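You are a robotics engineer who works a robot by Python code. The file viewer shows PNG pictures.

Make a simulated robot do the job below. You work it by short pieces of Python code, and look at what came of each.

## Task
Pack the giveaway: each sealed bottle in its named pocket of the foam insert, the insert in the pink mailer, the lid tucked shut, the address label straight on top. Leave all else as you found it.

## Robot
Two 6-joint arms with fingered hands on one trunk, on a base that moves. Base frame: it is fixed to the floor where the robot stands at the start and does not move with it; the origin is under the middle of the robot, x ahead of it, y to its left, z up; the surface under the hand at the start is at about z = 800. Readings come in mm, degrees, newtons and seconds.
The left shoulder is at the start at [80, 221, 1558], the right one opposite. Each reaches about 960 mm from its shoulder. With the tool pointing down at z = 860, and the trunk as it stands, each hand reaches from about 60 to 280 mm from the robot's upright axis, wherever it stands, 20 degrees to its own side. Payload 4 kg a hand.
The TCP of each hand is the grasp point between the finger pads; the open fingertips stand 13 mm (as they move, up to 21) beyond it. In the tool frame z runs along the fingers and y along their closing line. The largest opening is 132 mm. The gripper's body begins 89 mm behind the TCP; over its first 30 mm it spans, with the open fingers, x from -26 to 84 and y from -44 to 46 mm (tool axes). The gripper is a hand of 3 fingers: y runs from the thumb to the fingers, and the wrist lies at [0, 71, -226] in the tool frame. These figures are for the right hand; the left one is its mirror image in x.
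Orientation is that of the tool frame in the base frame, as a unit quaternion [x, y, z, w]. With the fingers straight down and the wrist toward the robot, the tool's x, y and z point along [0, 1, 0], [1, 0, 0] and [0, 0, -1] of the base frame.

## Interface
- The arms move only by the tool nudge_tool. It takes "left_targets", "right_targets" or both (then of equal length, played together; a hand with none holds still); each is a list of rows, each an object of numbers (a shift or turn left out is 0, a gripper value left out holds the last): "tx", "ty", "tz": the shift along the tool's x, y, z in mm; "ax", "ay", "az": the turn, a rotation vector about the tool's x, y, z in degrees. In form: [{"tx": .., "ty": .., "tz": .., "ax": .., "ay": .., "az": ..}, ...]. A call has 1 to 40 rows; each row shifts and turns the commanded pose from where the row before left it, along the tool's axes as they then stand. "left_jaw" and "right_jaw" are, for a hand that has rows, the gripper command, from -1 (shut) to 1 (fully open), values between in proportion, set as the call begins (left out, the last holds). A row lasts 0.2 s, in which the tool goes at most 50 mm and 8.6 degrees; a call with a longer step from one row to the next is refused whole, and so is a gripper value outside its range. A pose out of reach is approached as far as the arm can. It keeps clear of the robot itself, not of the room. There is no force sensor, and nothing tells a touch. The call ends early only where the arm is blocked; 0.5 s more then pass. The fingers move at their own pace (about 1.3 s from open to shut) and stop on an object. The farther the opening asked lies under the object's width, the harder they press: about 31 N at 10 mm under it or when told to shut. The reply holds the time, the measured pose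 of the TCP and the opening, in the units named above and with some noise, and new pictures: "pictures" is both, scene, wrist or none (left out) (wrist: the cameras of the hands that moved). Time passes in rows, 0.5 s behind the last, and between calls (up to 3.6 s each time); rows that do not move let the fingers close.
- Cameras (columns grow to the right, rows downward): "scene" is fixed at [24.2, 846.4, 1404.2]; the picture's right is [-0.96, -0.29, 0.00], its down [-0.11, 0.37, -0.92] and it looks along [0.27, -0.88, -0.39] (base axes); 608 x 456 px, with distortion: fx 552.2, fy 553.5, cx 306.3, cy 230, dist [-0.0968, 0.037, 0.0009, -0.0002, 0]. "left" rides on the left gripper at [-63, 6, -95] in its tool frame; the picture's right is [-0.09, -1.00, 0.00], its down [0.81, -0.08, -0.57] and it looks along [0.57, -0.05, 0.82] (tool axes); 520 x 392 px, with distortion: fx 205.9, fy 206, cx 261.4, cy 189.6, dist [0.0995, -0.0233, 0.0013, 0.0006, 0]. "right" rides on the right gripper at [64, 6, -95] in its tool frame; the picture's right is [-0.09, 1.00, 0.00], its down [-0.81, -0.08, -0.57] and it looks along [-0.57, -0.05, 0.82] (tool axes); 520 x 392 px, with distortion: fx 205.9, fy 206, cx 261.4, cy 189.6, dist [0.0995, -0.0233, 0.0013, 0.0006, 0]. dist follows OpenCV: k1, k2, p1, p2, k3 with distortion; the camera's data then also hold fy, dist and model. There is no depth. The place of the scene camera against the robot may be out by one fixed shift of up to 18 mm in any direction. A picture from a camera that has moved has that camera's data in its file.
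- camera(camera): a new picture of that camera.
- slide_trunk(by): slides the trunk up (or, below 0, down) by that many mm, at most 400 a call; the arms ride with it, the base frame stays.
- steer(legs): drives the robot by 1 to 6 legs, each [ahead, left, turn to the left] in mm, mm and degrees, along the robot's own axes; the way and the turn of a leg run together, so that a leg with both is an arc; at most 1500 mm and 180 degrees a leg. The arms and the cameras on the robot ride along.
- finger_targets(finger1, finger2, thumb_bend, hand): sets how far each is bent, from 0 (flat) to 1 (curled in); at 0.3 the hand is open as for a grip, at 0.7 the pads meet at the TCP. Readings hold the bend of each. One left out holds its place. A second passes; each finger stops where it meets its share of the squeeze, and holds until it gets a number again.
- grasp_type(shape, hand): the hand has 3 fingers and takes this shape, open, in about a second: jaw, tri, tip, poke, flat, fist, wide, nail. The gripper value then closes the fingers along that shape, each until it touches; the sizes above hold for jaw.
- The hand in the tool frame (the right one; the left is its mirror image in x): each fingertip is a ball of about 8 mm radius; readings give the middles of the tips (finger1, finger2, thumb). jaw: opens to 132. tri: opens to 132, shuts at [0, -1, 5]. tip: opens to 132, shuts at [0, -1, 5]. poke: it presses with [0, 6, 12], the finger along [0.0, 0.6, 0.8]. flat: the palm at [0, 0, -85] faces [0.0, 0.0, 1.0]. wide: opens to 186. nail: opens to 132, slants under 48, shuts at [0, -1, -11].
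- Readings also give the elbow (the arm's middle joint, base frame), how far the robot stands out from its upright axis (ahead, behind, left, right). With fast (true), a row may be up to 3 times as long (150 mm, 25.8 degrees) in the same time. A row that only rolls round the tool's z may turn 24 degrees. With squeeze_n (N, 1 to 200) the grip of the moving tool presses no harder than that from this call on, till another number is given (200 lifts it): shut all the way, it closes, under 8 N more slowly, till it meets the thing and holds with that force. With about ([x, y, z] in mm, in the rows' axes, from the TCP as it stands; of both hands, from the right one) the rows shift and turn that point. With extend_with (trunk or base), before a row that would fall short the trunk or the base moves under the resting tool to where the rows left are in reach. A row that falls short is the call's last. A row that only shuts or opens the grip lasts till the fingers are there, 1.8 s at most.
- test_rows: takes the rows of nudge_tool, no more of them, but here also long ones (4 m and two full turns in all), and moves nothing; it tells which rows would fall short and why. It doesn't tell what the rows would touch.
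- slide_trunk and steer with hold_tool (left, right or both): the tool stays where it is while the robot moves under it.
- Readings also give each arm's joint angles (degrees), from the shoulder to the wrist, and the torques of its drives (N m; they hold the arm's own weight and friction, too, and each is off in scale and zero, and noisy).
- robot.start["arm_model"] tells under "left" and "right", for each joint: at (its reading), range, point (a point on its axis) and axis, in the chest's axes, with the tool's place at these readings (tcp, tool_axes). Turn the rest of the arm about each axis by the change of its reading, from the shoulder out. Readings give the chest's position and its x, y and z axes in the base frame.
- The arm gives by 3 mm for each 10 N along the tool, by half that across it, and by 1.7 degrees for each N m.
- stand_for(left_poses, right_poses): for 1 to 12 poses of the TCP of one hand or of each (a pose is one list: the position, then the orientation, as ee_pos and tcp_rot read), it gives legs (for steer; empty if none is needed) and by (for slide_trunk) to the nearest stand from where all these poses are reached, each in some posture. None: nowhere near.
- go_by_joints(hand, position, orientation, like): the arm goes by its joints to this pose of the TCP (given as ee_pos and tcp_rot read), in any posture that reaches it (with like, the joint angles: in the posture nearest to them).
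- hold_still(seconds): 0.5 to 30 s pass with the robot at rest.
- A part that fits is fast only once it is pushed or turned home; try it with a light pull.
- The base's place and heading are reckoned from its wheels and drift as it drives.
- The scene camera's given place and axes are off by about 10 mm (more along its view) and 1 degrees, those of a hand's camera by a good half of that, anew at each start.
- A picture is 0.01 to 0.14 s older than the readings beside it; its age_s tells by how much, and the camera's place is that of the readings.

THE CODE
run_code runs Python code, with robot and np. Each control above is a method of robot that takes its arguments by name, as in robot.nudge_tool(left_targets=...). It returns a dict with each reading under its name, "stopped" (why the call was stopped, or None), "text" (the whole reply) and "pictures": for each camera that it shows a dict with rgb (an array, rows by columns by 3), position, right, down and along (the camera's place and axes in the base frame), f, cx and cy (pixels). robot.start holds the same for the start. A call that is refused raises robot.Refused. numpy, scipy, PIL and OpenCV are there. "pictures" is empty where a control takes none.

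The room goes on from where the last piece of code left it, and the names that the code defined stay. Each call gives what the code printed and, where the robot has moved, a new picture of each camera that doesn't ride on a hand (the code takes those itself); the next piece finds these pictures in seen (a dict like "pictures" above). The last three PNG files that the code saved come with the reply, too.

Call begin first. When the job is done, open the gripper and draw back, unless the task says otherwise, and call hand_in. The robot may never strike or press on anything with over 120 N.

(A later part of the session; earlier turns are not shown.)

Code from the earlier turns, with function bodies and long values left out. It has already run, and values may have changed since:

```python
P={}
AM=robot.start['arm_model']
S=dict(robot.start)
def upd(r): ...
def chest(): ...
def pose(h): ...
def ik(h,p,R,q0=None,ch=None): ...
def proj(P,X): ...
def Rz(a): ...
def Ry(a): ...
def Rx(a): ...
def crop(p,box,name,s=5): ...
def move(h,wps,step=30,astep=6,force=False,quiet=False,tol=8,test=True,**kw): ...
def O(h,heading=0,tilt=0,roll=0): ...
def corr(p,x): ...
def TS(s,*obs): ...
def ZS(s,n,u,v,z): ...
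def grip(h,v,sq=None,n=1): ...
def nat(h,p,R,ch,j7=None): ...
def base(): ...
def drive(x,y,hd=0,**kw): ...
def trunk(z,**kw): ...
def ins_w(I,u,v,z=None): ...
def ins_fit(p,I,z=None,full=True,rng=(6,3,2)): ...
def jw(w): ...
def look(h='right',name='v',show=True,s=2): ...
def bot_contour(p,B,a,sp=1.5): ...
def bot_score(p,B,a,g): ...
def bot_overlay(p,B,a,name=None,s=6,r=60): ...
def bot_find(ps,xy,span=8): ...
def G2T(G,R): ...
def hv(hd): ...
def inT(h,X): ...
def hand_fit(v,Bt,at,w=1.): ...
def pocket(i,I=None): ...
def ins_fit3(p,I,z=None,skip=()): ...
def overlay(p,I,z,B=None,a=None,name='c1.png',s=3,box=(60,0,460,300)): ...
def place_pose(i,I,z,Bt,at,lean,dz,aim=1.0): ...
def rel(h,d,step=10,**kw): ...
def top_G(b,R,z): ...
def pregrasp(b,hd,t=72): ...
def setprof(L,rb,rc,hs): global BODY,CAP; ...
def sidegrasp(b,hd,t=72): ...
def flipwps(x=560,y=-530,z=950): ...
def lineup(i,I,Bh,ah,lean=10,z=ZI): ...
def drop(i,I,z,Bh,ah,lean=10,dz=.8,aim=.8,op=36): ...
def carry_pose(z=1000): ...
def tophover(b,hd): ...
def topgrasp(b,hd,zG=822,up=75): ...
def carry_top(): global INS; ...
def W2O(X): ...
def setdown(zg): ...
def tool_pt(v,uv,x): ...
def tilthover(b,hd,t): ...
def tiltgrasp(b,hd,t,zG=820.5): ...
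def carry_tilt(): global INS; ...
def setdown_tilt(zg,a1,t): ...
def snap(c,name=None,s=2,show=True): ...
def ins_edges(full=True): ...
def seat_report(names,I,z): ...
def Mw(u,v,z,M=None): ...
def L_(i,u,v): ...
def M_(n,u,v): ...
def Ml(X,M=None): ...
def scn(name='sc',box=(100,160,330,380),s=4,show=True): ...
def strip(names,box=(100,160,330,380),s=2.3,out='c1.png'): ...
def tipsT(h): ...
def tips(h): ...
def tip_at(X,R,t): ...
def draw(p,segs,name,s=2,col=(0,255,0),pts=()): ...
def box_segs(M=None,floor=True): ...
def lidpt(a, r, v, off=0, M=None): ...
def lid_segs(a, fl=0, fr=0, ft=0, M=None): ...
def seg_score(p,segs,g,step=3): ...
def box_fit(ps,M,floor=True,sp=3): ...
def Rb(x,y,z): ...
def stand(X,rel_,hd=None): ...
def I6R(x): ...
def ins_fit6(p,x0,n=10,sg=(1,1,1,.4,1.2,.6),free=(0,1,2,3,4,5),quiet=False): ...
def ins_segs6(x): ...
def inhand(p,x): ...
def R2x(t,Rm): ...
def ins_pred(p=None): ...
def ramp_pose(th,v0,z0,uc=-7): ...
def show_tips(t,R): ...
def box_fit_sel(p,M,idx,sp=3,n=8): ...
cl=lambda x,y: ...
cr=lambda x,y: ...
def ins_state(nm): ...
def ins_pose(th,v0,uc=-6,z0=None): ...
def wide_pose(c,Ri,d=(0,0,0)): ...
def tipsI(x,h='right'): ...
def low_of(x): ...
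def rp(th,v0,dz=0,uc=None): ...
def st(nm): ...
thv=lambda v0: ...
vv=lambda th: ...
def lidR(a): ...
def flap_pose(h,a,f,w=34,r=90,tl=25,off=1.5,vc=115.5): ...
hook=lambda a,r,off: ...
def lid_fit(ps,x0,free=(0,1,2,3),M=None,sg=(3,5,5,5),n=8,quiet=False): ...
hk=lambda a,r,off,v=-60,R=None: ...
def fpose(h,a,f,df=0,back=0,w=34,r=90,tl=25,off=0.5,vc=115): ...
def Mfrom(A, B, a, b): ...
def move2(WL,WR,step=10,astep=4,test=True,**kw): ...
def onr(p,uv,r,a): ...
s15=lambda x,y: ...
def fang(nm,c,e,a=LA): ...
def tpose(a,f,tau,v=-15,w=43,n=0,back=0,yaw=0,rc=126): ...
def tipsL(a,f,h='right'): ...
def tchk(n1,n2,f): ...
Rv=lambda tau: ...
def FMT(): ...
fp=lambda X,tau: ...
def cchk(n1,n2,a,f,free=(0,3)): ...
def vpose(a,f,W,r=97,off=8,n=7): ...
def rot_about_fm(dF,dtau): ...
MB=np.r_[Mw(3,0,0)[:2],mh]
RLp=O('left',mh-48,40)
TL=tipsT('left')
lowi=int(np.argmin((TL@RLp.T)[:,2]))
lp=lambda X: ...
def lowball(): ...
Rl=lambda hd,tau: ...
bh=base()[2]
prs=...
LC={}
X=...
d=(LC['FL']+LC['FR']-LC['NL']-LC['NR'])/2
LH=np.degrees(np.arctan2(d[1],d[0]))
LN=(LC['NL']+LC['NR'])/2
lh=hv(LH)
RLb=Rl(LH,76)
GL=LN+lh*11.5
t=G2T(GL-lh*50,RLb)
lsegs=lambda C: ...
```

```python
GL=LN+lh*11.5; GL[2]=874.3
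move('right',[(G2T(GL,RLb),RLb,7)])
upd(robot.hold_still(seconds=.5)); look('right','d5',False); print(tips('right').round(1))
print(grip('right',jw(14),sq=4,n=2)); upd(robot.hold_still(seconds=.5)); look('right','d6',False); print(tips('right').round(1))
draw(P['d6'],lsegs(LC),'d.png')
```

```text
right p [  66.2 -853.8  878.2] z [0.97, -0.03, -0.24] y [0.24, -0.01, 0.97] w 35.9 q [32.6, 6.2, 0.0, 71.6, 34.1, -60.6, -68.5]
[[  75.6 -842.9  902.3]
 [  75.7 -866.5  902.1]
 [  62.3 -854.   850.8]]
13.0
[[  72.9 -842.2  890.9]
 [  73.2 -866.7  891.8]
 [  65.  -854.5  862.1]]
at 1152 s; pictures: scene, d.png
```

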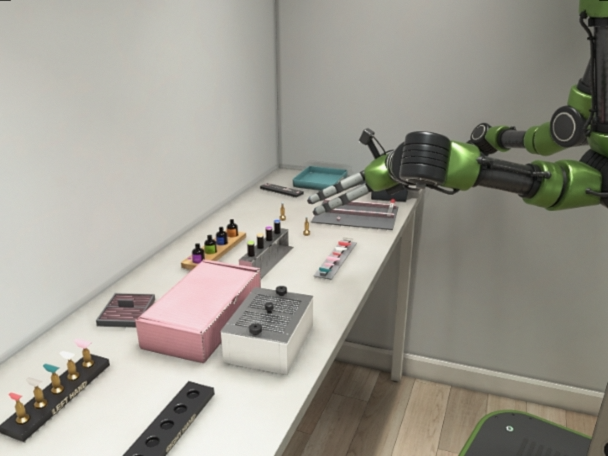

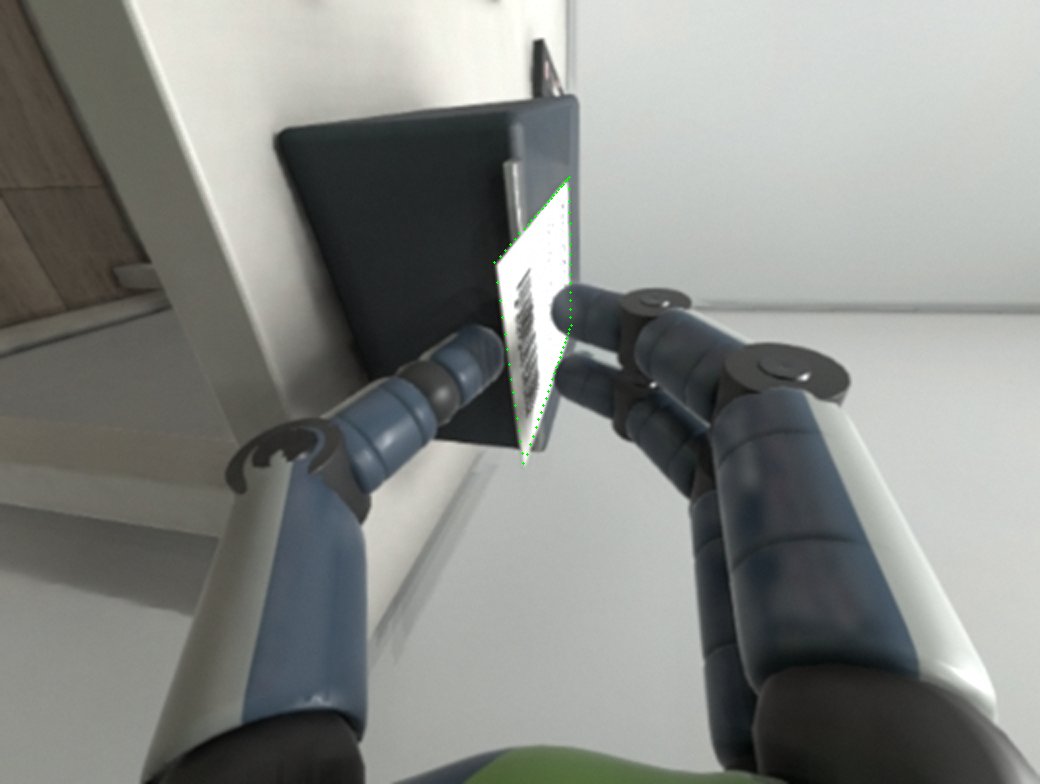

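```python
rel('right',np.array([0.5,0,-1.]),2,quiet=True)
print(grip('right',-1,sq=8,n=4)); upd(robot.hold_still(seconds=.5)); look('right','d7',False); print(tipsT('right').round(1).tolist(),S['right_joint torques'])
rel('right',-lh*2+np.array([0,0,7.]),2); upd(robot.hold_still(seconds=.5)); look('right','d8',False); print(S['right_joint torques'])
strip(['d7','d8'],(120,30,380,260),3)
```

```text
0.1
[[11.3, 5.8, 4.3], [-12.0, 5.4, 5.0], [0.4, -8.1, 4.0]] [-2.55, 10.97, 1.3, 7.96, 1.02, 0.22, -0.12]
right p [  65.3 -853.5  885.1] z [0.97, -0.03, -0.24] y [0.24, -0.01, 0.97] w 0.1 q [32.7, 5.9, 0.0, 73.2, 33.7, -61.6, -67.9]
[-2.12, 9.98, 2.11, 7.42, 1.03, 0.24, -0.1]
at 1157 s; pictures: scene, c1.png
```

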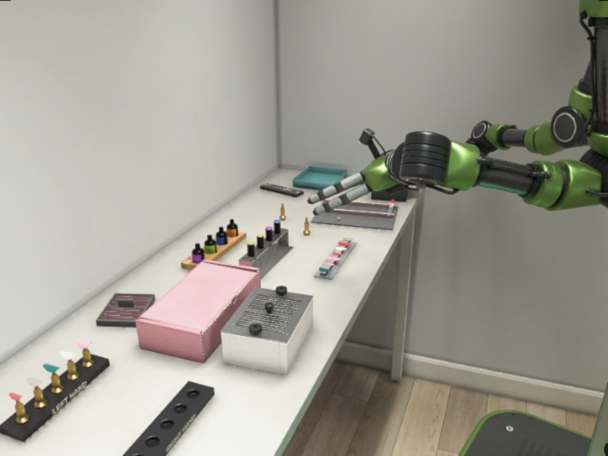

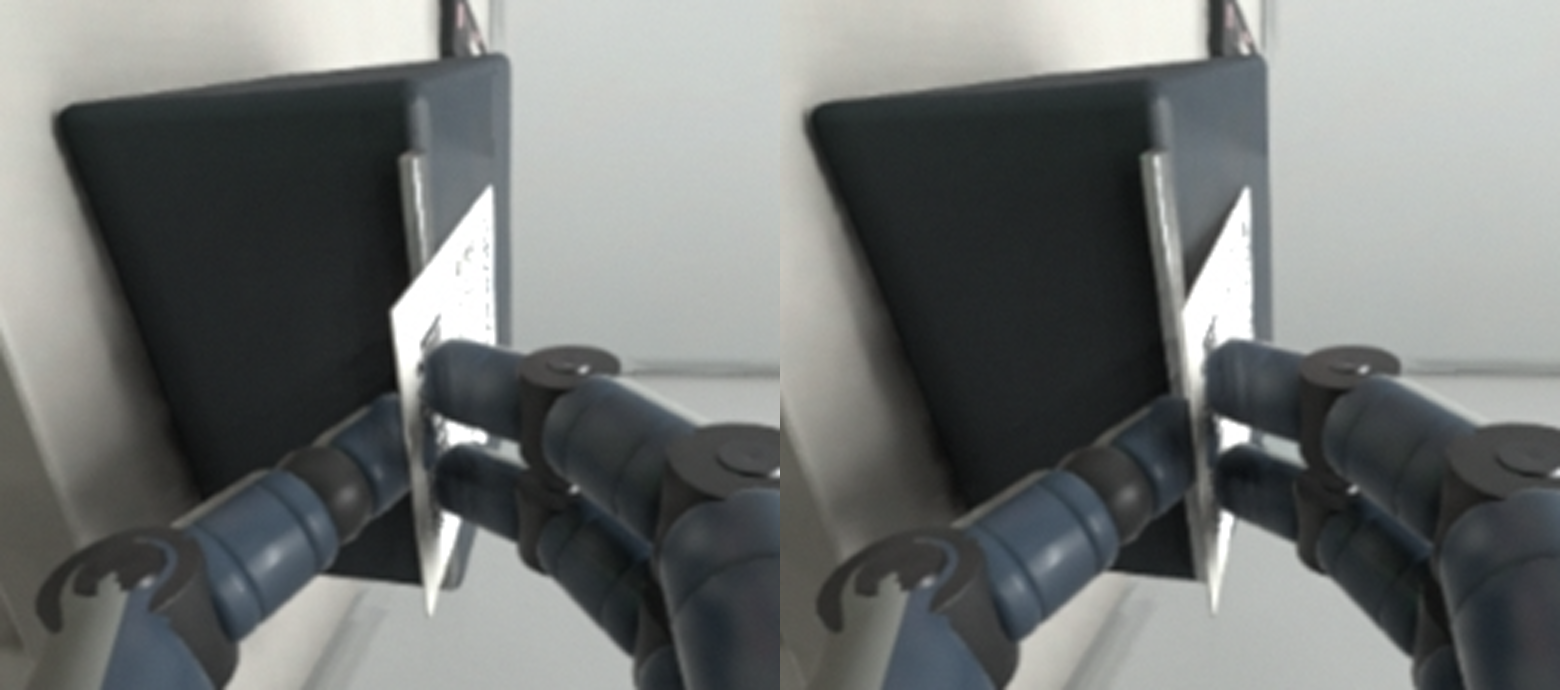

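```python
upd(robot.hold_still(seconds=.5))
print(pose('right'), base())
print(S.keys())
look('right','lab0',True)
```

```text
(array([  65.2, -853.4,  885. ]), array([[ 0. ,  0.2,  1. ],
       [ 1. , -0. , -0. ],
       [ 0. ,  1. , -0.2]])) [-326.8 -271.4  -25.2]
dict_keys(['stopped', 'text', 'time_s', 'left_ee_pos', 'left_tcp_rot', 'left_grip_width', 'left_shape', 'left_bend', 'left_fingertips', 'left_joint angles', 'left_joint torques', 'left_elbow', 'right_ee_pos', 'right_tcp_rot', 'right_grip_width', 'right_shape', 'right_bend', 'right_fingertips', 'right_joint angles', 'right_joint torques', 'right_elbow', 'trunk travel left (down, up)', 'robot x, y, heading', 'stands out', 'chest position', 'chest axes', 'pictures', 'arm_model', 'right hand out of reach, approached as far as the arm can', "right joints allow a turn about the tool's z of", "left joints allow a turn about the tool's z of", 'taken'])
at 1158 s; pictures: scene, lab0.png
```

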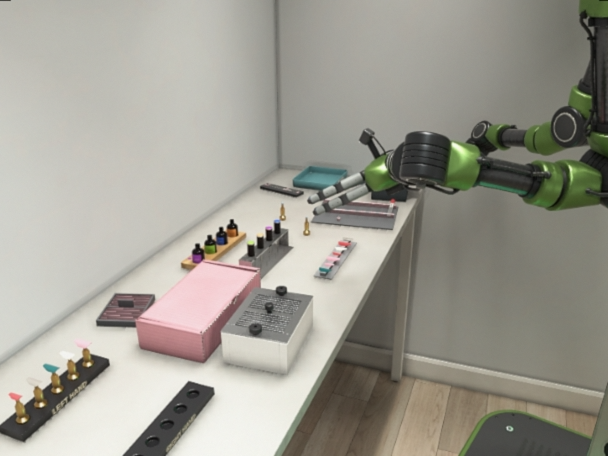

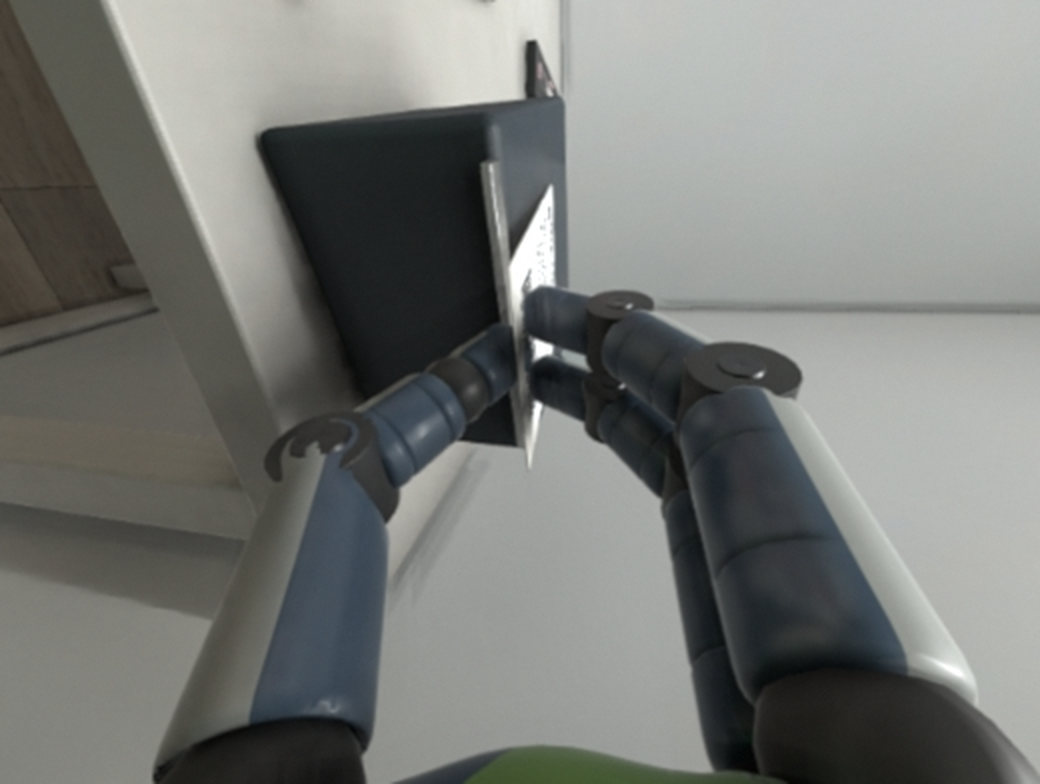

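```python
rel('right',(0,0,12),step=4)
look('right','lab1',True)
print(S['right_grip_width'],S['right_joint torques'])
print(P['lab1']['position'])
```

```text
right p [  64.5 -853.3  894.5] z [0.97, -0.03, -0.24] y [0.24, -0.01, 0.97] w 0.1 q [32.8, 5.2, 0.0, 75.9, 33.1, -63.4, -66.7]
0.1 [-2.06, 10.06, 1.79, 7.74, 0.96, 0.18, -0.06]
[ -29.3 -789.2  921.6]
at 1159 s; pictures: scene, lab1.png
```

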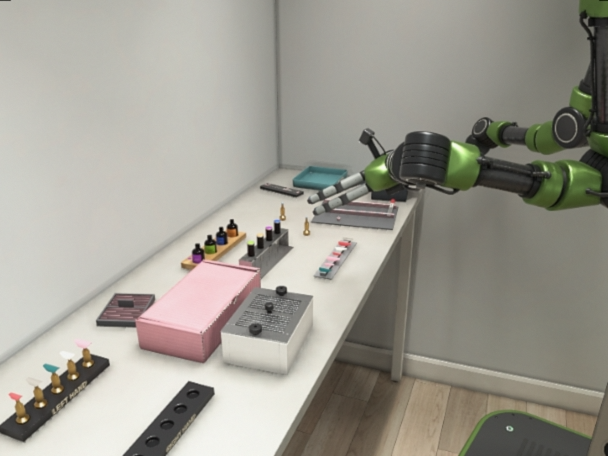

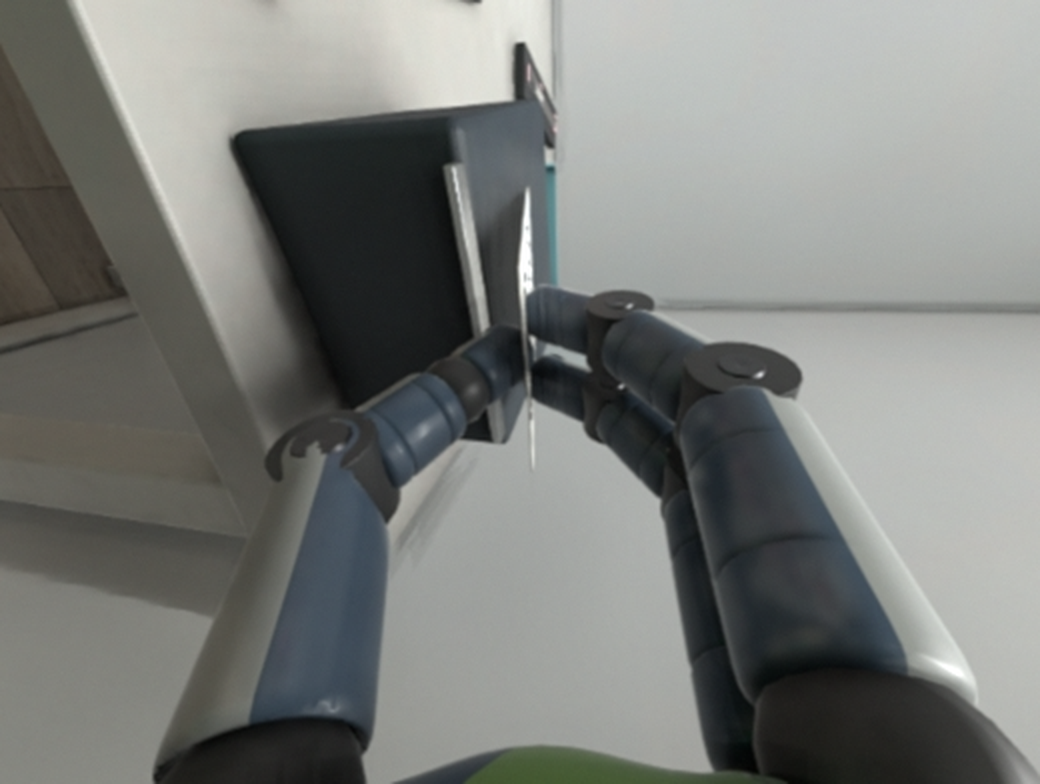

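```python
rel('right',(-3,0,20),step=5)
look('right','lab2',True)
print(S['right_grip_width'],S['right_joint torques'])
```

```text
right p [  62.5 -853.1  916.6] z [0.97, -0.03, -0.24] y [0.24, -0.01, 0.97] w 0.1 q [33.0, 4.1, 0.0, 80.8, 32.2, -66.8, -64.6]
0.1 [-2.5, 9.2, 1.74, 9.0, 1.08, 0.13, 0.0]
at 1161 s; pictures: scene, lab2.png
```

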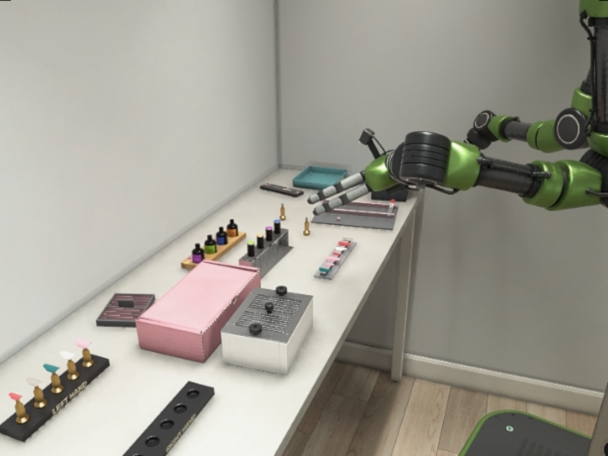

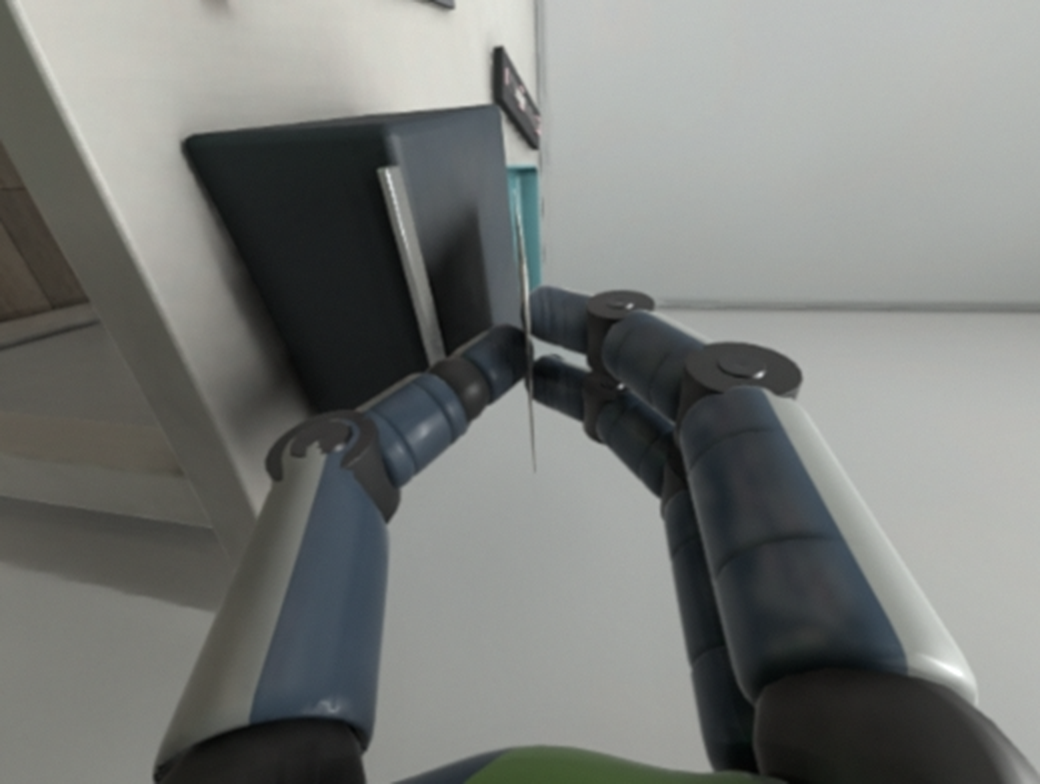

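```python
p,R=pose('right')
move('right',[(p+np.array([-10,5,45]),R),(p+np.array([-20,30,105]),R)],step=12)
look('right','lab3',True)
print(S['stands out'],S['right_grip_width'],S['right_elbow'],S['left_elbow'],pose('left')[0])
```

```text
right p [  41.7 -824.2 1019.4] z [0.97, -0.03, -0.24] y [0.24, -0.01, 0.97] w 0.1 q [33.3, -2.0, 0.0, 105.1, 29.7, -82.5, -55.2]
[596.0, 290.0, 448.0, 484.0] 0.1 [-338.0, -523.7, 1105.0] [-253.9, -127.9, 1116.5] [ 235.  -172.7 1040.6]
at 1164 s; pictures: scene, lab3.png
```

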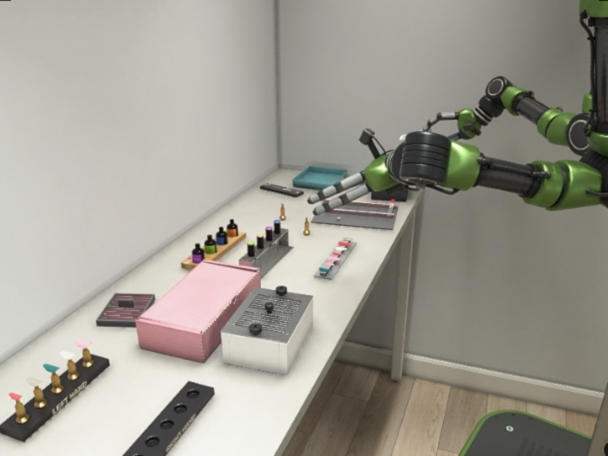

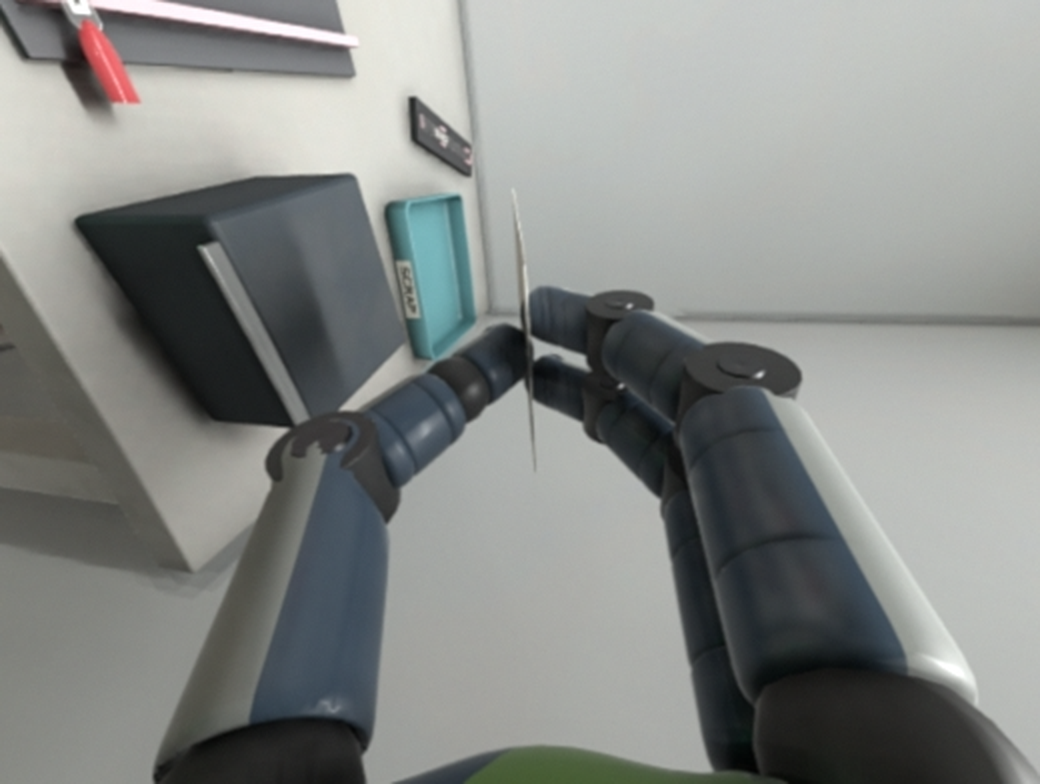

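```python
trunk(1520)
t=stand(MB,(620,0),-9); print(t)
b=base()
mid=(np.array(b[:2])+t)/2+np.array([-20,15])
drive(mid[0],mid[1],-17)
print(pose('right')[0],pose('left')[0])
drive(t[0],t[1],-9)
print(pose('right')[0],pose('left')[0])
look('right','lab4',True)
```

```text
chest [-326.8, -271.8, 1518.3] None
[-139.6   47.3]
base [-265.7  -86.8  -17.3] None [-264.1, -88.9, 1518.8]
[ 181.8 -583.3 1058.3] [ 279.1   86.9 1079.7]
base [-150.9   57.4   -9.1] None [-146.4, 54.1, 1519.9]
[ 364.1 -372.3 1058.6] [ 364.7  306.7 1079.9]
at 1171 s; pictures: scene, lab4.png
```

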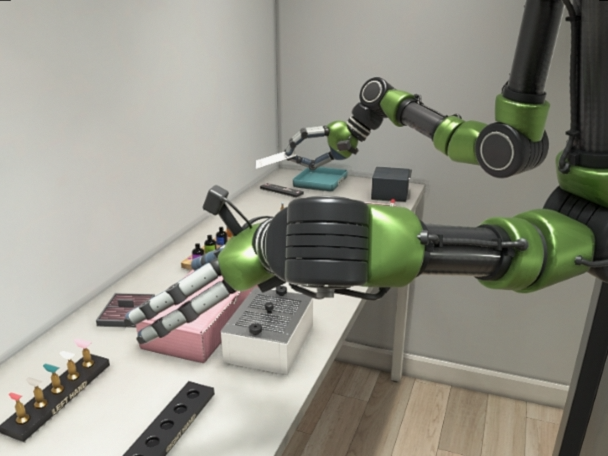

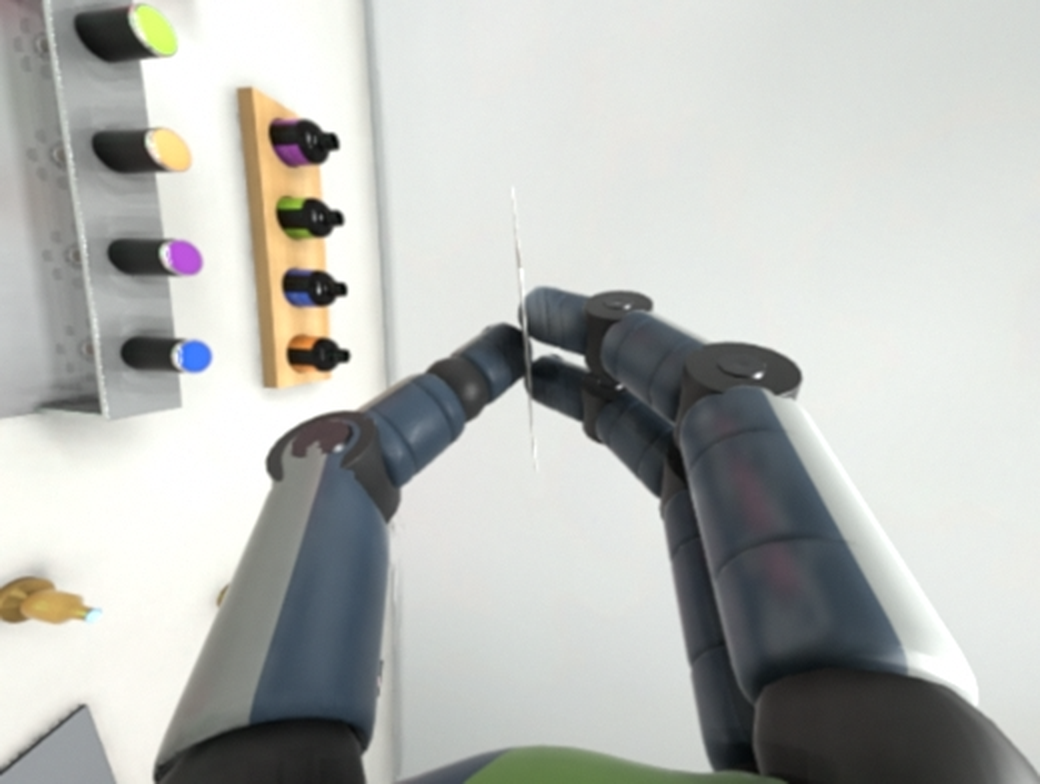

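```python
mh=MB[2]; print(MB)
move('left',[(Mw(-70,260,1030),O('left',mh-35,70)),(Mw(-55,225,985),O('left',mh-45,80))])
move('right',[(Mw(-70,-150,1050),Rv(70)),(Mw(-50,-20,1030),Rv(66))],step=20,astep=4)
look('left','l0',True); snap('right','r0',2,True)
```

```text
[472.8 -49.7  -9.1]
left p [453.9 182.7 985.3] z [0.58, -0.8, -0.17] y [0.81, 0.59, 0.0] w 131.9 q [27.9, 13.2, 0.0, 59.5, 75.2, -109.8, -15.3]
right p [ 419.2  -59.6 1030.9] z [0.9, -0.14, -0.4] y [0.4, -0.06, 0.91] w 0.1 q [-31.3, -1.0, 0.0, 104.7, -13.5, -81.0, 30.9]
at 1179 s; pictures: scene, l0.png, r0.png
```

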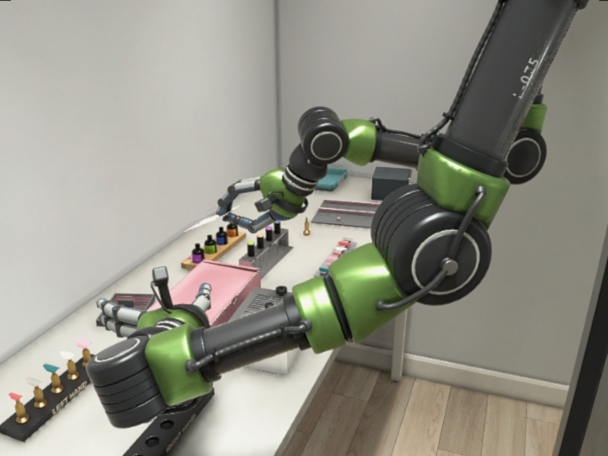

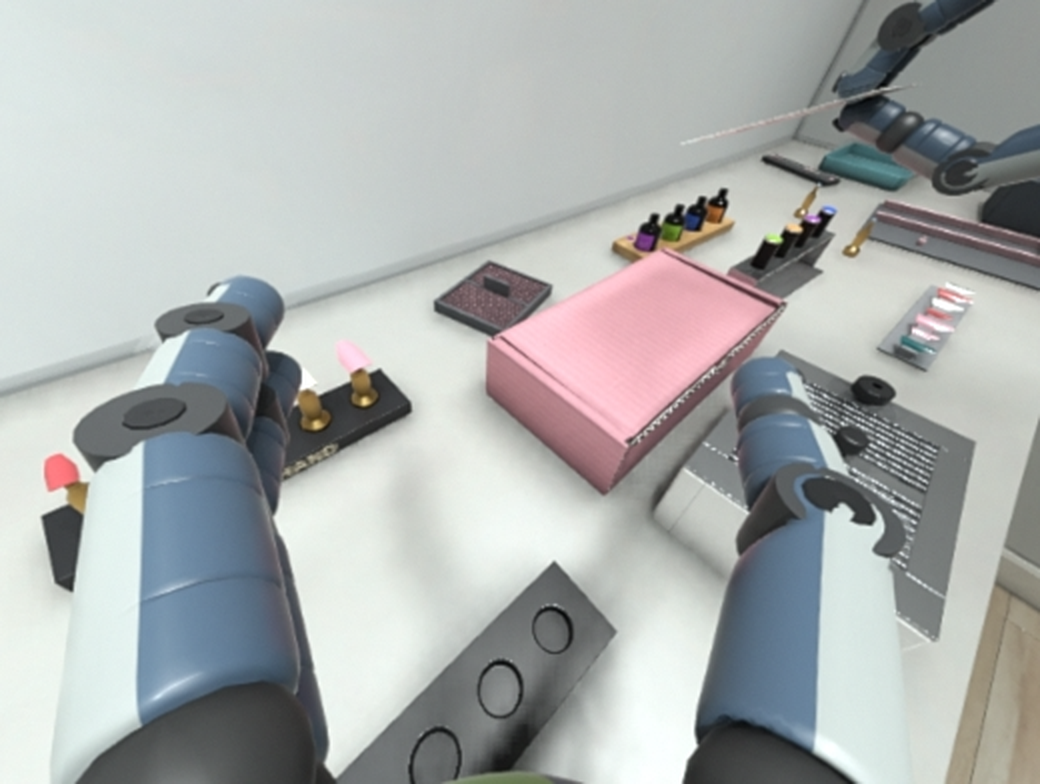

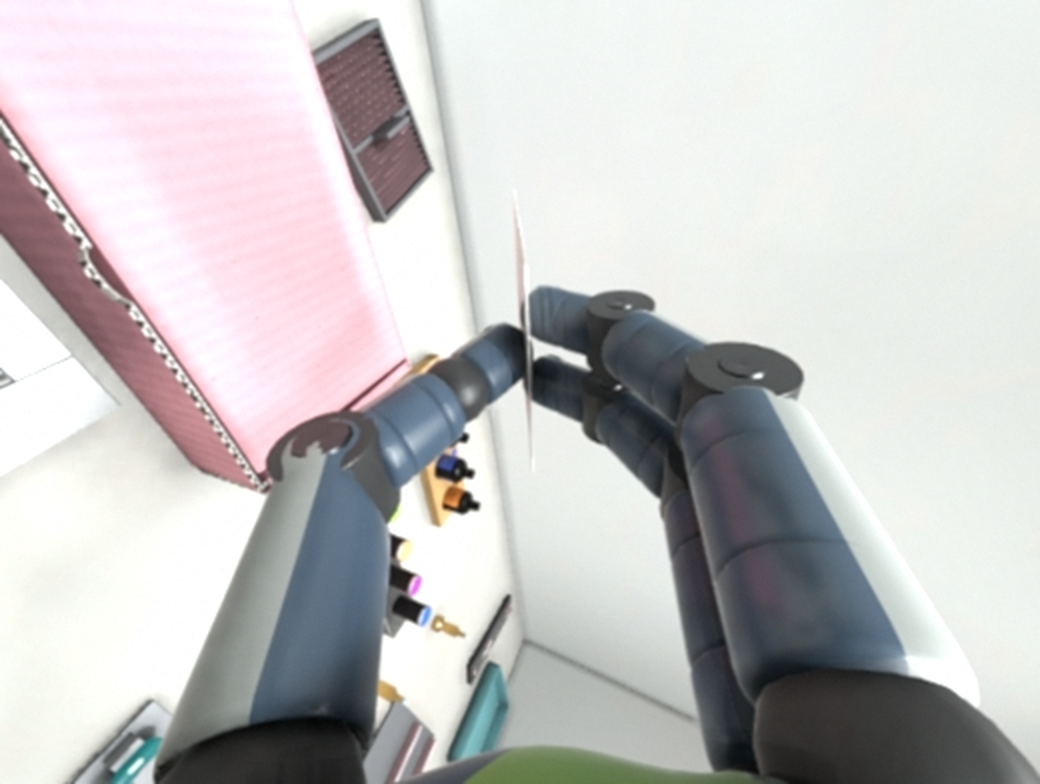

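```python
draw(P['l0'],box_segs(MB,False),'a.png'); draw(P['r0'],box_segs(MB,False),'b.png')
for n,u,v in [('l0',489,340),('l0',627,446),('l0',787,303),('l0',663,249),('r0',265,492),('r0',406,359)]:
    X=ZS(2,n,u,v,862); print(n,X,Ml(X))
```

```text
l0 [564.8  60.2 862. ] [ 73.5 123.  862. ]
l0 [434.3  80.4 862. ] [-58.6 122.3 862. ]
l0 [ 395.5 -174.8  862. ] [ -56.5 -135.8  862. ]
l0 [ 527.1 -192.   862. ] [  76.2 -131.9  862. ]
r0 [ 392.8 -169.8  862. ] [ -59.9 -131.2  862. ]
r0 [ 522.6 -181.   862. ] [  70.  -121.7  862. ]
at 1179 s; pictures: a.png, b.png
```

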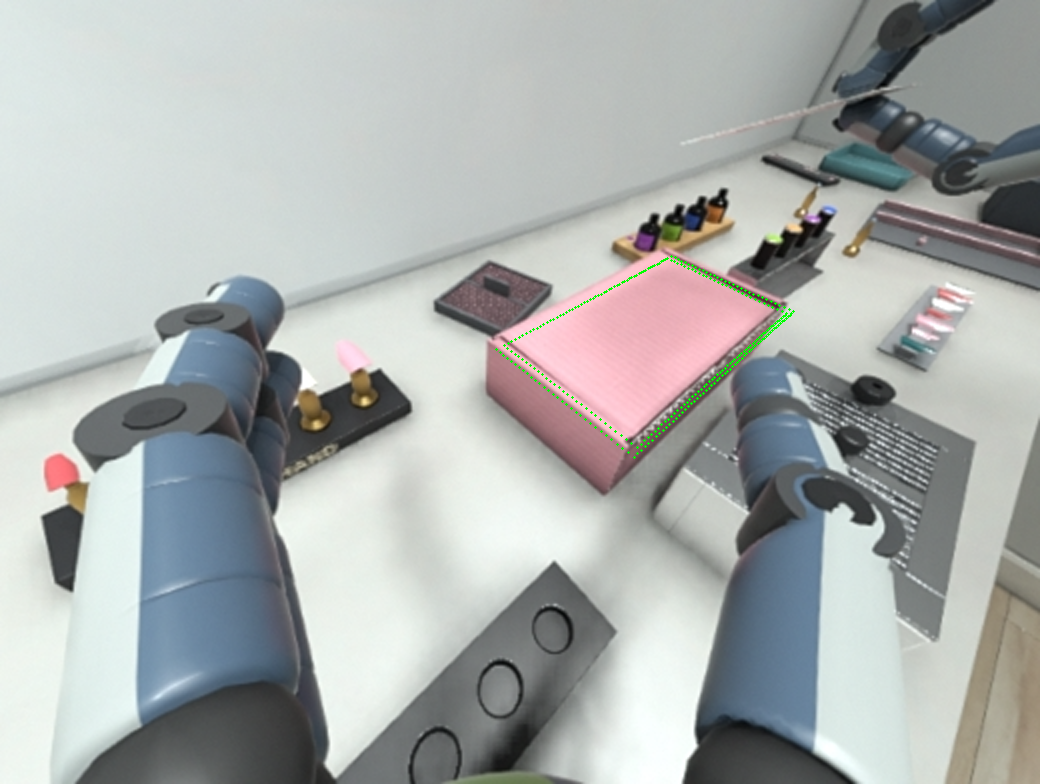

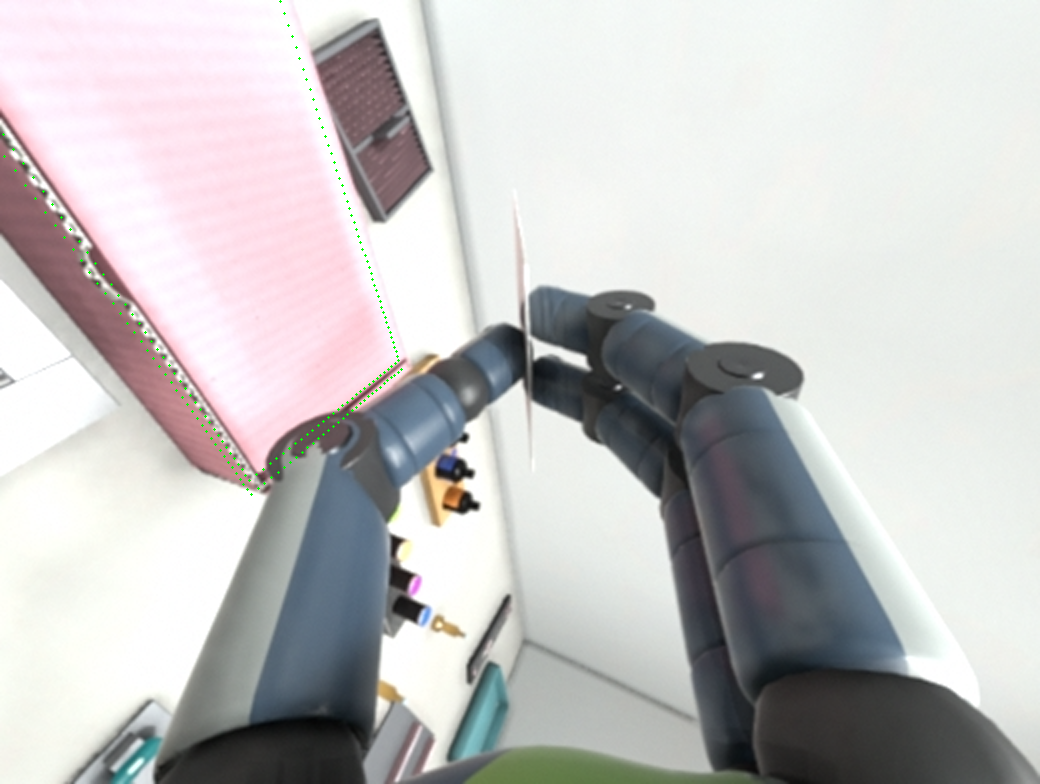

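```python
M0=np.r_[Mw(6,-4,0)[:2],mh]
MB=box_fit([P['l0'],P['r0']],M0,floor=False); mh=MB[2]
ax=lambda a:Rz(mh)@Rx(a)@Rz(-mh)
move('right',[(Mw(-40,10,1000),ax(35)@Rv(80))],step=20,astep=4)
look('left','l1',False)
move('right',[(Mw(-40,10,1000),ax(-35)@Rv(80))],step=20,astep=5)
look('left','l2',False)
strip(['l1','l2'],box=(290,0,520,170),s=3.2,out='c1.png')
```

```text
box [479.38, -52.26, -8.21] 13.39
right p [ 445.2  -38.8 1000.9] z [0.99, -0.04, -0.14] y [0.09, -0.58, 0.81] w 0.1 q [-26.4, -5.1, 0.0, 92.6, 10.9, -37.1, 33.2]
right p [441.2 -34.4 999.2] z [0.96, -0.24, -0.15] y [0.26, 0.53, 0.8] w 0.1 q [-42.8, 5.9, 0.0, 80.4, -50.9, -77.7, 37.0]
at 1186 s; pictures: scene, c1.png
```

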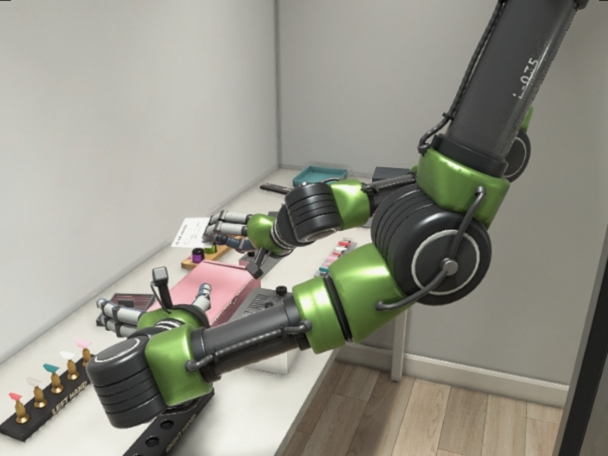

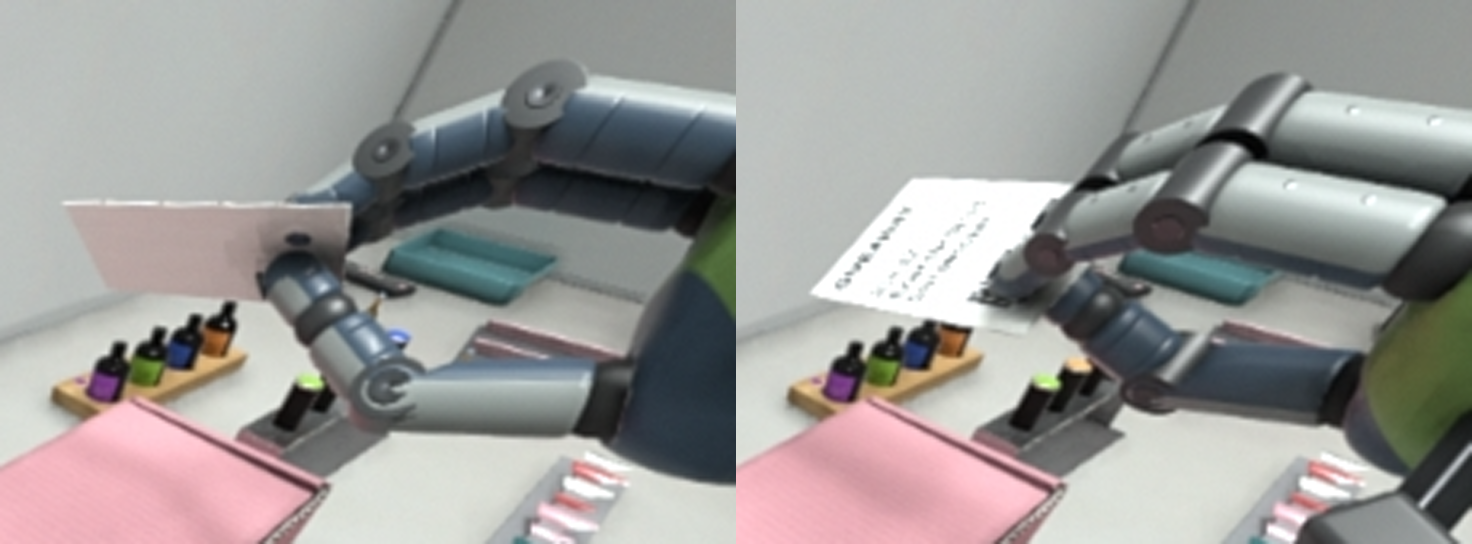

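```python
from scipy.optimize import least_squares
from scipy.spatial.transform import Rotation as Rot
TP={}
TP['l2']=pose('right'); TP['l1']=(np.array([445.2,-38.8,1000.9]),ax(35)@Rv(80)); TP['r0']=P['r0']['tcp']
def sp(u,v,s=3.2,x0=290,y0=0): return np.array([(u+.5)/s-.5+x0,(v+.5)/s-.5+y0])
obsL=[('l1',0,sp(66,203)),('l1',2,sp(351,205)),('l1',1,sp(105,290)),('l2',0,sp(75,294)),('l2',1,sp(176,179)),('l2',2,sp(295,333)),('r0',0,sp(514,189,2,0,0)),('r0',3,sp(532,470,2,0,0))]
def lcT(x,W=64,L=93):
    c=np.array([[W/2,0,L],[-W/2,0,L],[W/2,0,0],[-W/2,0,0]],float)
    return c@Rot.from_rotvec(np.radians(x[3:6])).as_matrix().T+x[:3]
def res(x):
    C=lcT(x,x[6],x[7]); r=[]
    for n,i,uv in obsL:
        t,R=TP[n]; r+=list(proj(P[n],t+R@C[i])[0]-uv)
    return np.array(r)
s=least_squares(res,[0,0,-8,0,0,0,64,93]); print(s.x.round(2),s.fun.round(1)); print(lcT(s.x,*s.x[6:]).round(1)); print(tipsT('right'))
print(LC, np.linalg.norm(LC[0]-LC[1]),np.linalg.norm(LC[0]-LC[2]))
```

```text
[-3.1 -0.3 -9.2  2.9 -0.2  2.6 63.9 93.8] [-0.2 -1.  -0.5 -0.5  0.7 -1.5  0.3 -0.2 -0.7  0.9 -0.7 -0.4 -1.3  0.6 -0.3  1.1]
[[ 28.5  -3.6  84.7]
 [-35.3  -6.6  84.4]
 [ 28.8   1.1  -9. ]
 [-35.   -1.8  -9.3]]
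[[ 12.5   5.9   5.8]
 [-12.9   4.7   5. ]
 [  0.6  -7.2   4.1]]
Traceback (most recent call last):
  File "code218", line 16, in <module>
    print(LC, np.linalg.norm(LC[0]-LC[1]),np.linalg.norm(LC[0]-LC[2]))
                             ~~^^^
KeyError: 0
at 1186 s; pictures: none, as the robot has not moved
```

```python
LX=s.x.copy()
print('knobs',Ml(ZS(2,'l0',873,386,880)),Ml(ZS(2,'l0',851,436,880)))
print('extractor',Ml(ZS(2,'l0',782,350,866)),Ml(ZS(2,'l0',975,441,866)),Ml(ZS(2,'l0',682,465,866)),Ml(ZS(2,'l0',937,640,866)))
print(RLp.round(2),TL,lowi)
```

```text
knobs [-148.8  -34.8  880. ] [-152.3   27.6  880. ]
extractor [-91.  -49.3 866. ] [-210.   -52.5  866. ] [-94.3 114.2 866. ] [-214.5  109.9  866. ]
[[-0.4  0.8  0.3]
 [ 0.6  0.5 -0.5]
 [-0.6  0.  -0.8]] [[-12.4   2.7   4.1]
 [ 12.    2.1   4.3]
 [  0.1  -3.9   3. ]] 1
at 1186 s; pictures: none, as the robot has not moved
```

```python
PP=np.array([-3.1,-1.3,4.8]); ZL=862.5; UF=47.5
def lay(phi,al,dz=0,du=0,v=0):
    R=Rv(90-phi); a=np.radians(al)
    X=Mw(UF-80*np.cos(a)+du,v,ZL+80*np.sin(a)+dz); return (X-R@PP,R)
ch=None
for ph,al in [(32,35),(38,28),(44,20),(47,15)]:
    p,R=lay(ph,al); q,e=ik('right',p,R,[-31,0,0,100,-13,-80,30]); print(ph,al,Ml(p),q,e)
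for hd,tl,ro in [(-48,40,0),(-70,40,0),(-70,40,90),(-70,40,-90),(-80,45,0),(-90,45,0),(-60,45,90),(-60,45,-90),(-90,50,90),(-90,50,-90)]:
    R=O('left',mh+hd,tl,ro); p=Mw(36,5,872)
    q,e=nat('left',p,R,None); cam=Ml(p+R@np.array([-63,6,-95])); print(hd,tl,ro,q.round(0),round(e,1),'cam',cam.round(0),'wrist',Ml(p+R@np.array([0,71,-226])).round(0),'y',(Rz(-mh)@R[:,1]).round(2))
print(AM['left']['range'])
```

```text
32 35 [-21.4   3.1 912. ] [-28.7   9.4   0.   76.1  -8.8 -69.7  30. ] 5.259077353706333e-13
38 28 [-26.1   3.1 904. ] [-27.8  11.4   0.   74.7  -5.5 -75.5  28.1] 4.701643779008561e-13
44 20 [-30.2   3.1 894.1] [-26.8  13.9   0.   71.9  -2.6 -80.4  26.5] 2.678406435908643e-13
47 15 [-32.1   3.1 887.6] [-26.3  15.3   0.   69.7  -1.2 -82.3  25.9] 9.201128568223743e-13
-48 40 0 [ -8.  43.   0.  12.  58. -72.   8.] 7.0 cam [ 32.  19. 985.] wrist [  -8.  160. 1045.] y [0.7 0.7 0. ]
-70 40 0 [ -7.  46.   0.  12.  47. -84.  -2.] 45.1 cam [ 37.  19. 985.] wrist [  53.  166. 1045.] y [0.9 0.3 0. ]
-70 40 90 [-14.  48.   0.  12.  -0. -60. -55.] 0.9 cam [-43.  37. 949.] wrist [   5.   90. 1091.] y [ 0.3 -0.7  0.6]
-70 40 -90 [  -5.   39.    0.   12.  -82.   62. -129.] 16.0 cam [ 73.  88. 941.] wrist [-32. 193. 999.] y [-0.3  0.7 -0.6]
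-80 45 0 [ -6.  46.   0.  12.  44. -89. -11.] 66.2 cam [ 38.  28. 984.] wrist [  78.  175. 1032.] y [1.  0.2 0. ]
-90 45 0 [ -7.  47.   0.  12.  39. -93. -15.] 84.4 cam [ 42.  28. 984.] wrist [ 107.  165. 1032.] y [ 1. -0.  0.]
-60 45 90 [-14.  35.   0.  35.   4. -66. -47.] 0.0 cam [-50.  28. 943.] wrist [ -19.  100. 1082.] y [ 0.3 -0.6  0.7]
-60 45 -90 [  -6.   37.    0.   12.  -68.   59. -136.] 5.8 cam [ 55.  98. 935.] wrist [-69. 187. 982.] y [-0.3  0.6 -0.7]
-90 50 90 [-10.  47.   0.  12.  11. -56. -84.] 24.9 cam [-27.  74. 938.] wrist [  36.  132. 1072.] y [ 0.  -0.6  0.8]
-90 50 -90 [ -2.  41.   0.  12.  91. -80.  51.] 73.9 cam [ 99.  82. 928.] wrist [ 36. 224. 963.] y [ 0.   0.6 -0.8]
[[-107.0, 107.0], [-66.0, 124.0], [0.0, 0.0], [2.0, 147.0], [-164.0, 164.0], [-115.0, 115.0], [-172.0, 172.0]]
at 1186 s; pictures: none, as the robot has not moved
```

```python
c0,C0=chest()
for cz in (1470,1430):
    ch=(np.array([c0[0],c0[1],cz]),C0); print('chest',cz)
    for ph,al in [(32,35),(47,15)]:
        p,R=lay(ph,al); q,e=ik('right',p,R,[-31,0,0,100,-13,-80,30],ch); print(ph,al,q,round(e,1))
    for hd,tl,ro in [(-48,40,0),(-60,40,0),(-70,40,0),(-70,45,0),(-60,45,-90),(-70,45,-90),(-70,45,-45),(-60,50,-60)]:
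        R=O('left',mh+hd,tl,ro); p=Mw(36,5,872)
        q,e=ik('left',p,R,[0,30,0,50,70,-90,20],ch); cam=Ml(p+R@np.array([-63,6,-95])); print(hd,tl,ro,q.round(0),round(e,1),'cam',cam.round(0),'wrist',Ml(p+R@np.array([0,71,-226])).round(0),'y',(Rz(-mh)@R[:,1]).round(2))
```

```text
chest 1470
32 35 [-28.7   8.5   0.   85.5  -8.4 -78.2  28.7] 0.0
47 15 [-26.3  14.3   0.   79.4  -1.2 -91.   25.7] 0.0
-48 40 0 [ -8.  33.   0.  41.  55. -83.  23.] 0.0 cam [ 32.  19. 985.] wrist [  -8.  160. 1045.] y [0.7 0.7 0. ]
-60 40 0 [ -7.  48.   0.  12.  52. -84.   5.] 2.3 cam [ 35.  19. 985.] wrist [  25.  166. 1045.] y [0.9 0.5 0. ]
-70 40 0 [ -7.  49.   0.  12.  47. -89.   0.] 20.9 cam [ 37.  19. 985.] wrist [  53.  166. 1045.] y [0.9 0.3 0. ]
-70 45 0 [ -5.  48.   0.  12.  50. -89.  -4.] 22.8 cam [ 34.  28. 984.] wrist [  48.  179. 1032.] y [0.9 0.3 0. ]
-60 45 -90 [ -6.  24.   0.  45.  99. -55.  67.] 0.0 cam [ 55.  98. 935.] wrist [-69. 187. 982.] y [-0.3  0.6 -0.7]
-70 45 -90 [ -4.  34.   0.  27.  97. -66.  61.] 0.0 cam [ 71.  94. 935.] wrist [-36. 202. 982.] y [-0.2  0.7 -0.7]
-70 45 -45 [ -3.  44.   0.  12.  77. -84.  26.] 18.8 cam [ 69.  58. 968.] wrist [ 16. 206. 996.] y [ 0.5  0.7 -0.5]
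-60 50 -60 [ -3.  37.   0.  19.  95. -76.  33.] 0.0 cam [ 58.  82. 953.] wrist [-40. 207. 970.] y [ 0.1  0.7 -0.7]
chest 1430
32 35 [-28.7   8.6   0.   92.1  -8.3 -84.7  27.7] 0.0
47 15 [-26.3  14.4   0.   85.9  -1.2 -97.6  25.5] 0.0
-48 40 0 [ -8.  30.   0.  54.  54. -88.  31.] 0.0 cam [ 32.  19. 985.] wrist [  -8.  160. 1045.] y [0.7 0.7 0. ]
-60 40 0 [ -7.  38.   0.  39.  51. -95.  18.] 0.0 cam [ 35.  19. 985.] wrist [  25.  166. 1045.] y [0.9 0.5 0. ]
-70 40 0 [ -6.  52.   0.  12.  47. -93.   2.] 2.9 cam [ 37.  19. 985.] wrist [  53.  166. 1045.] y [0.9 0.3 0. ]
-70 45 0 [ -5.  51.   0.  12.  50. -93.  -3.] 4.3 cam [ 34.  28. 984.] wrist [  48.  179. 1032.] y [0.9 0.3 0. ]
-60 45 -90 [ -6.  20.   0.  58.  93. -54.  79.] 0.0 cam [ 55.  98. 935.] wrist [-69. 187. 982.] y [-0.3  0.6 -0.7]
-70 45 -90 [ -4.  27.   0.  47.  92. -65.  75.] 0.0 cam [ 71.  94. 935.] wrist [-36. 202. 982.] y [-0.2  0.7 -0.7]
-70 45 -45 [ -3.  43.   0.  20.  77. -88.  32.] 0.0 cam [ 69.  58. 968.] wrist [ 16. 206. 996.] y [ 0.5  0.7 -0.5]
-60 50 -60 [ -3.  27.   0.  44.  91. -75.  49.] 0.0 cam [ 58.  82. 953.] wrist [-40. 207. 970.] y [ 0.1  0.7 -0.7]
at 1186 s; pictures: none, as the robot has not moved
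```

```python
move('right',[(Mw(-35,3,1040),Rv(62))],step=20,astep=5)
move('left',[(Mw(-40,225,1070),O('left',mh-45,65))],step=25)
trunk(1450)
RH=O('left',mh-62,38,-70)
print(ik('left',Mw(40,5,872),RH,[0,30,0,50,70,-90,20]))
move('left',[(Mw(10,190,990),O('left',mh-52,52,-35)),(Mw(40,125,955),O('left',mh-62,45,-70))],step=20,left_jaw=-1,squeeze_n=10)
look('left','l3',True); snap('right','r3',2,True)
```

```text
right p [ 443.2  -43.9 1042.1] z [0.88, -0.12, -0.47] y [0.46, -0.07, 0.88] w 0.1 q [-30.7, 5.1, 0.0, 101.4, -10.8, -87.0, 28.6]
left p [ 472.4  179.4 1070.6] z [0.54, -0.73, -0.42] y [0.8, 0.6, -0.0] w 131.9 q [24.5, 11.7, 0.0, 85.9, 72.7, -112.9, 16.9]
chest [-145.1, 55.7, 1451.4] None
(array([ -5.1,  28.5,   0. ,  45.3,  82. , -66.7,  65.5]), np.float64(4.1489393176533646e-13))
left p [536.9  65.  955.2] z [0.24, -0.67, -0.71] y [0.1, 0.74, -0.67] w 48.7 q [9.4, 23.1, 0.0, 64.4, 83.7, -83.3, 74.0]
at 1195 s; pictures: scene, l3.png, r3.png
```

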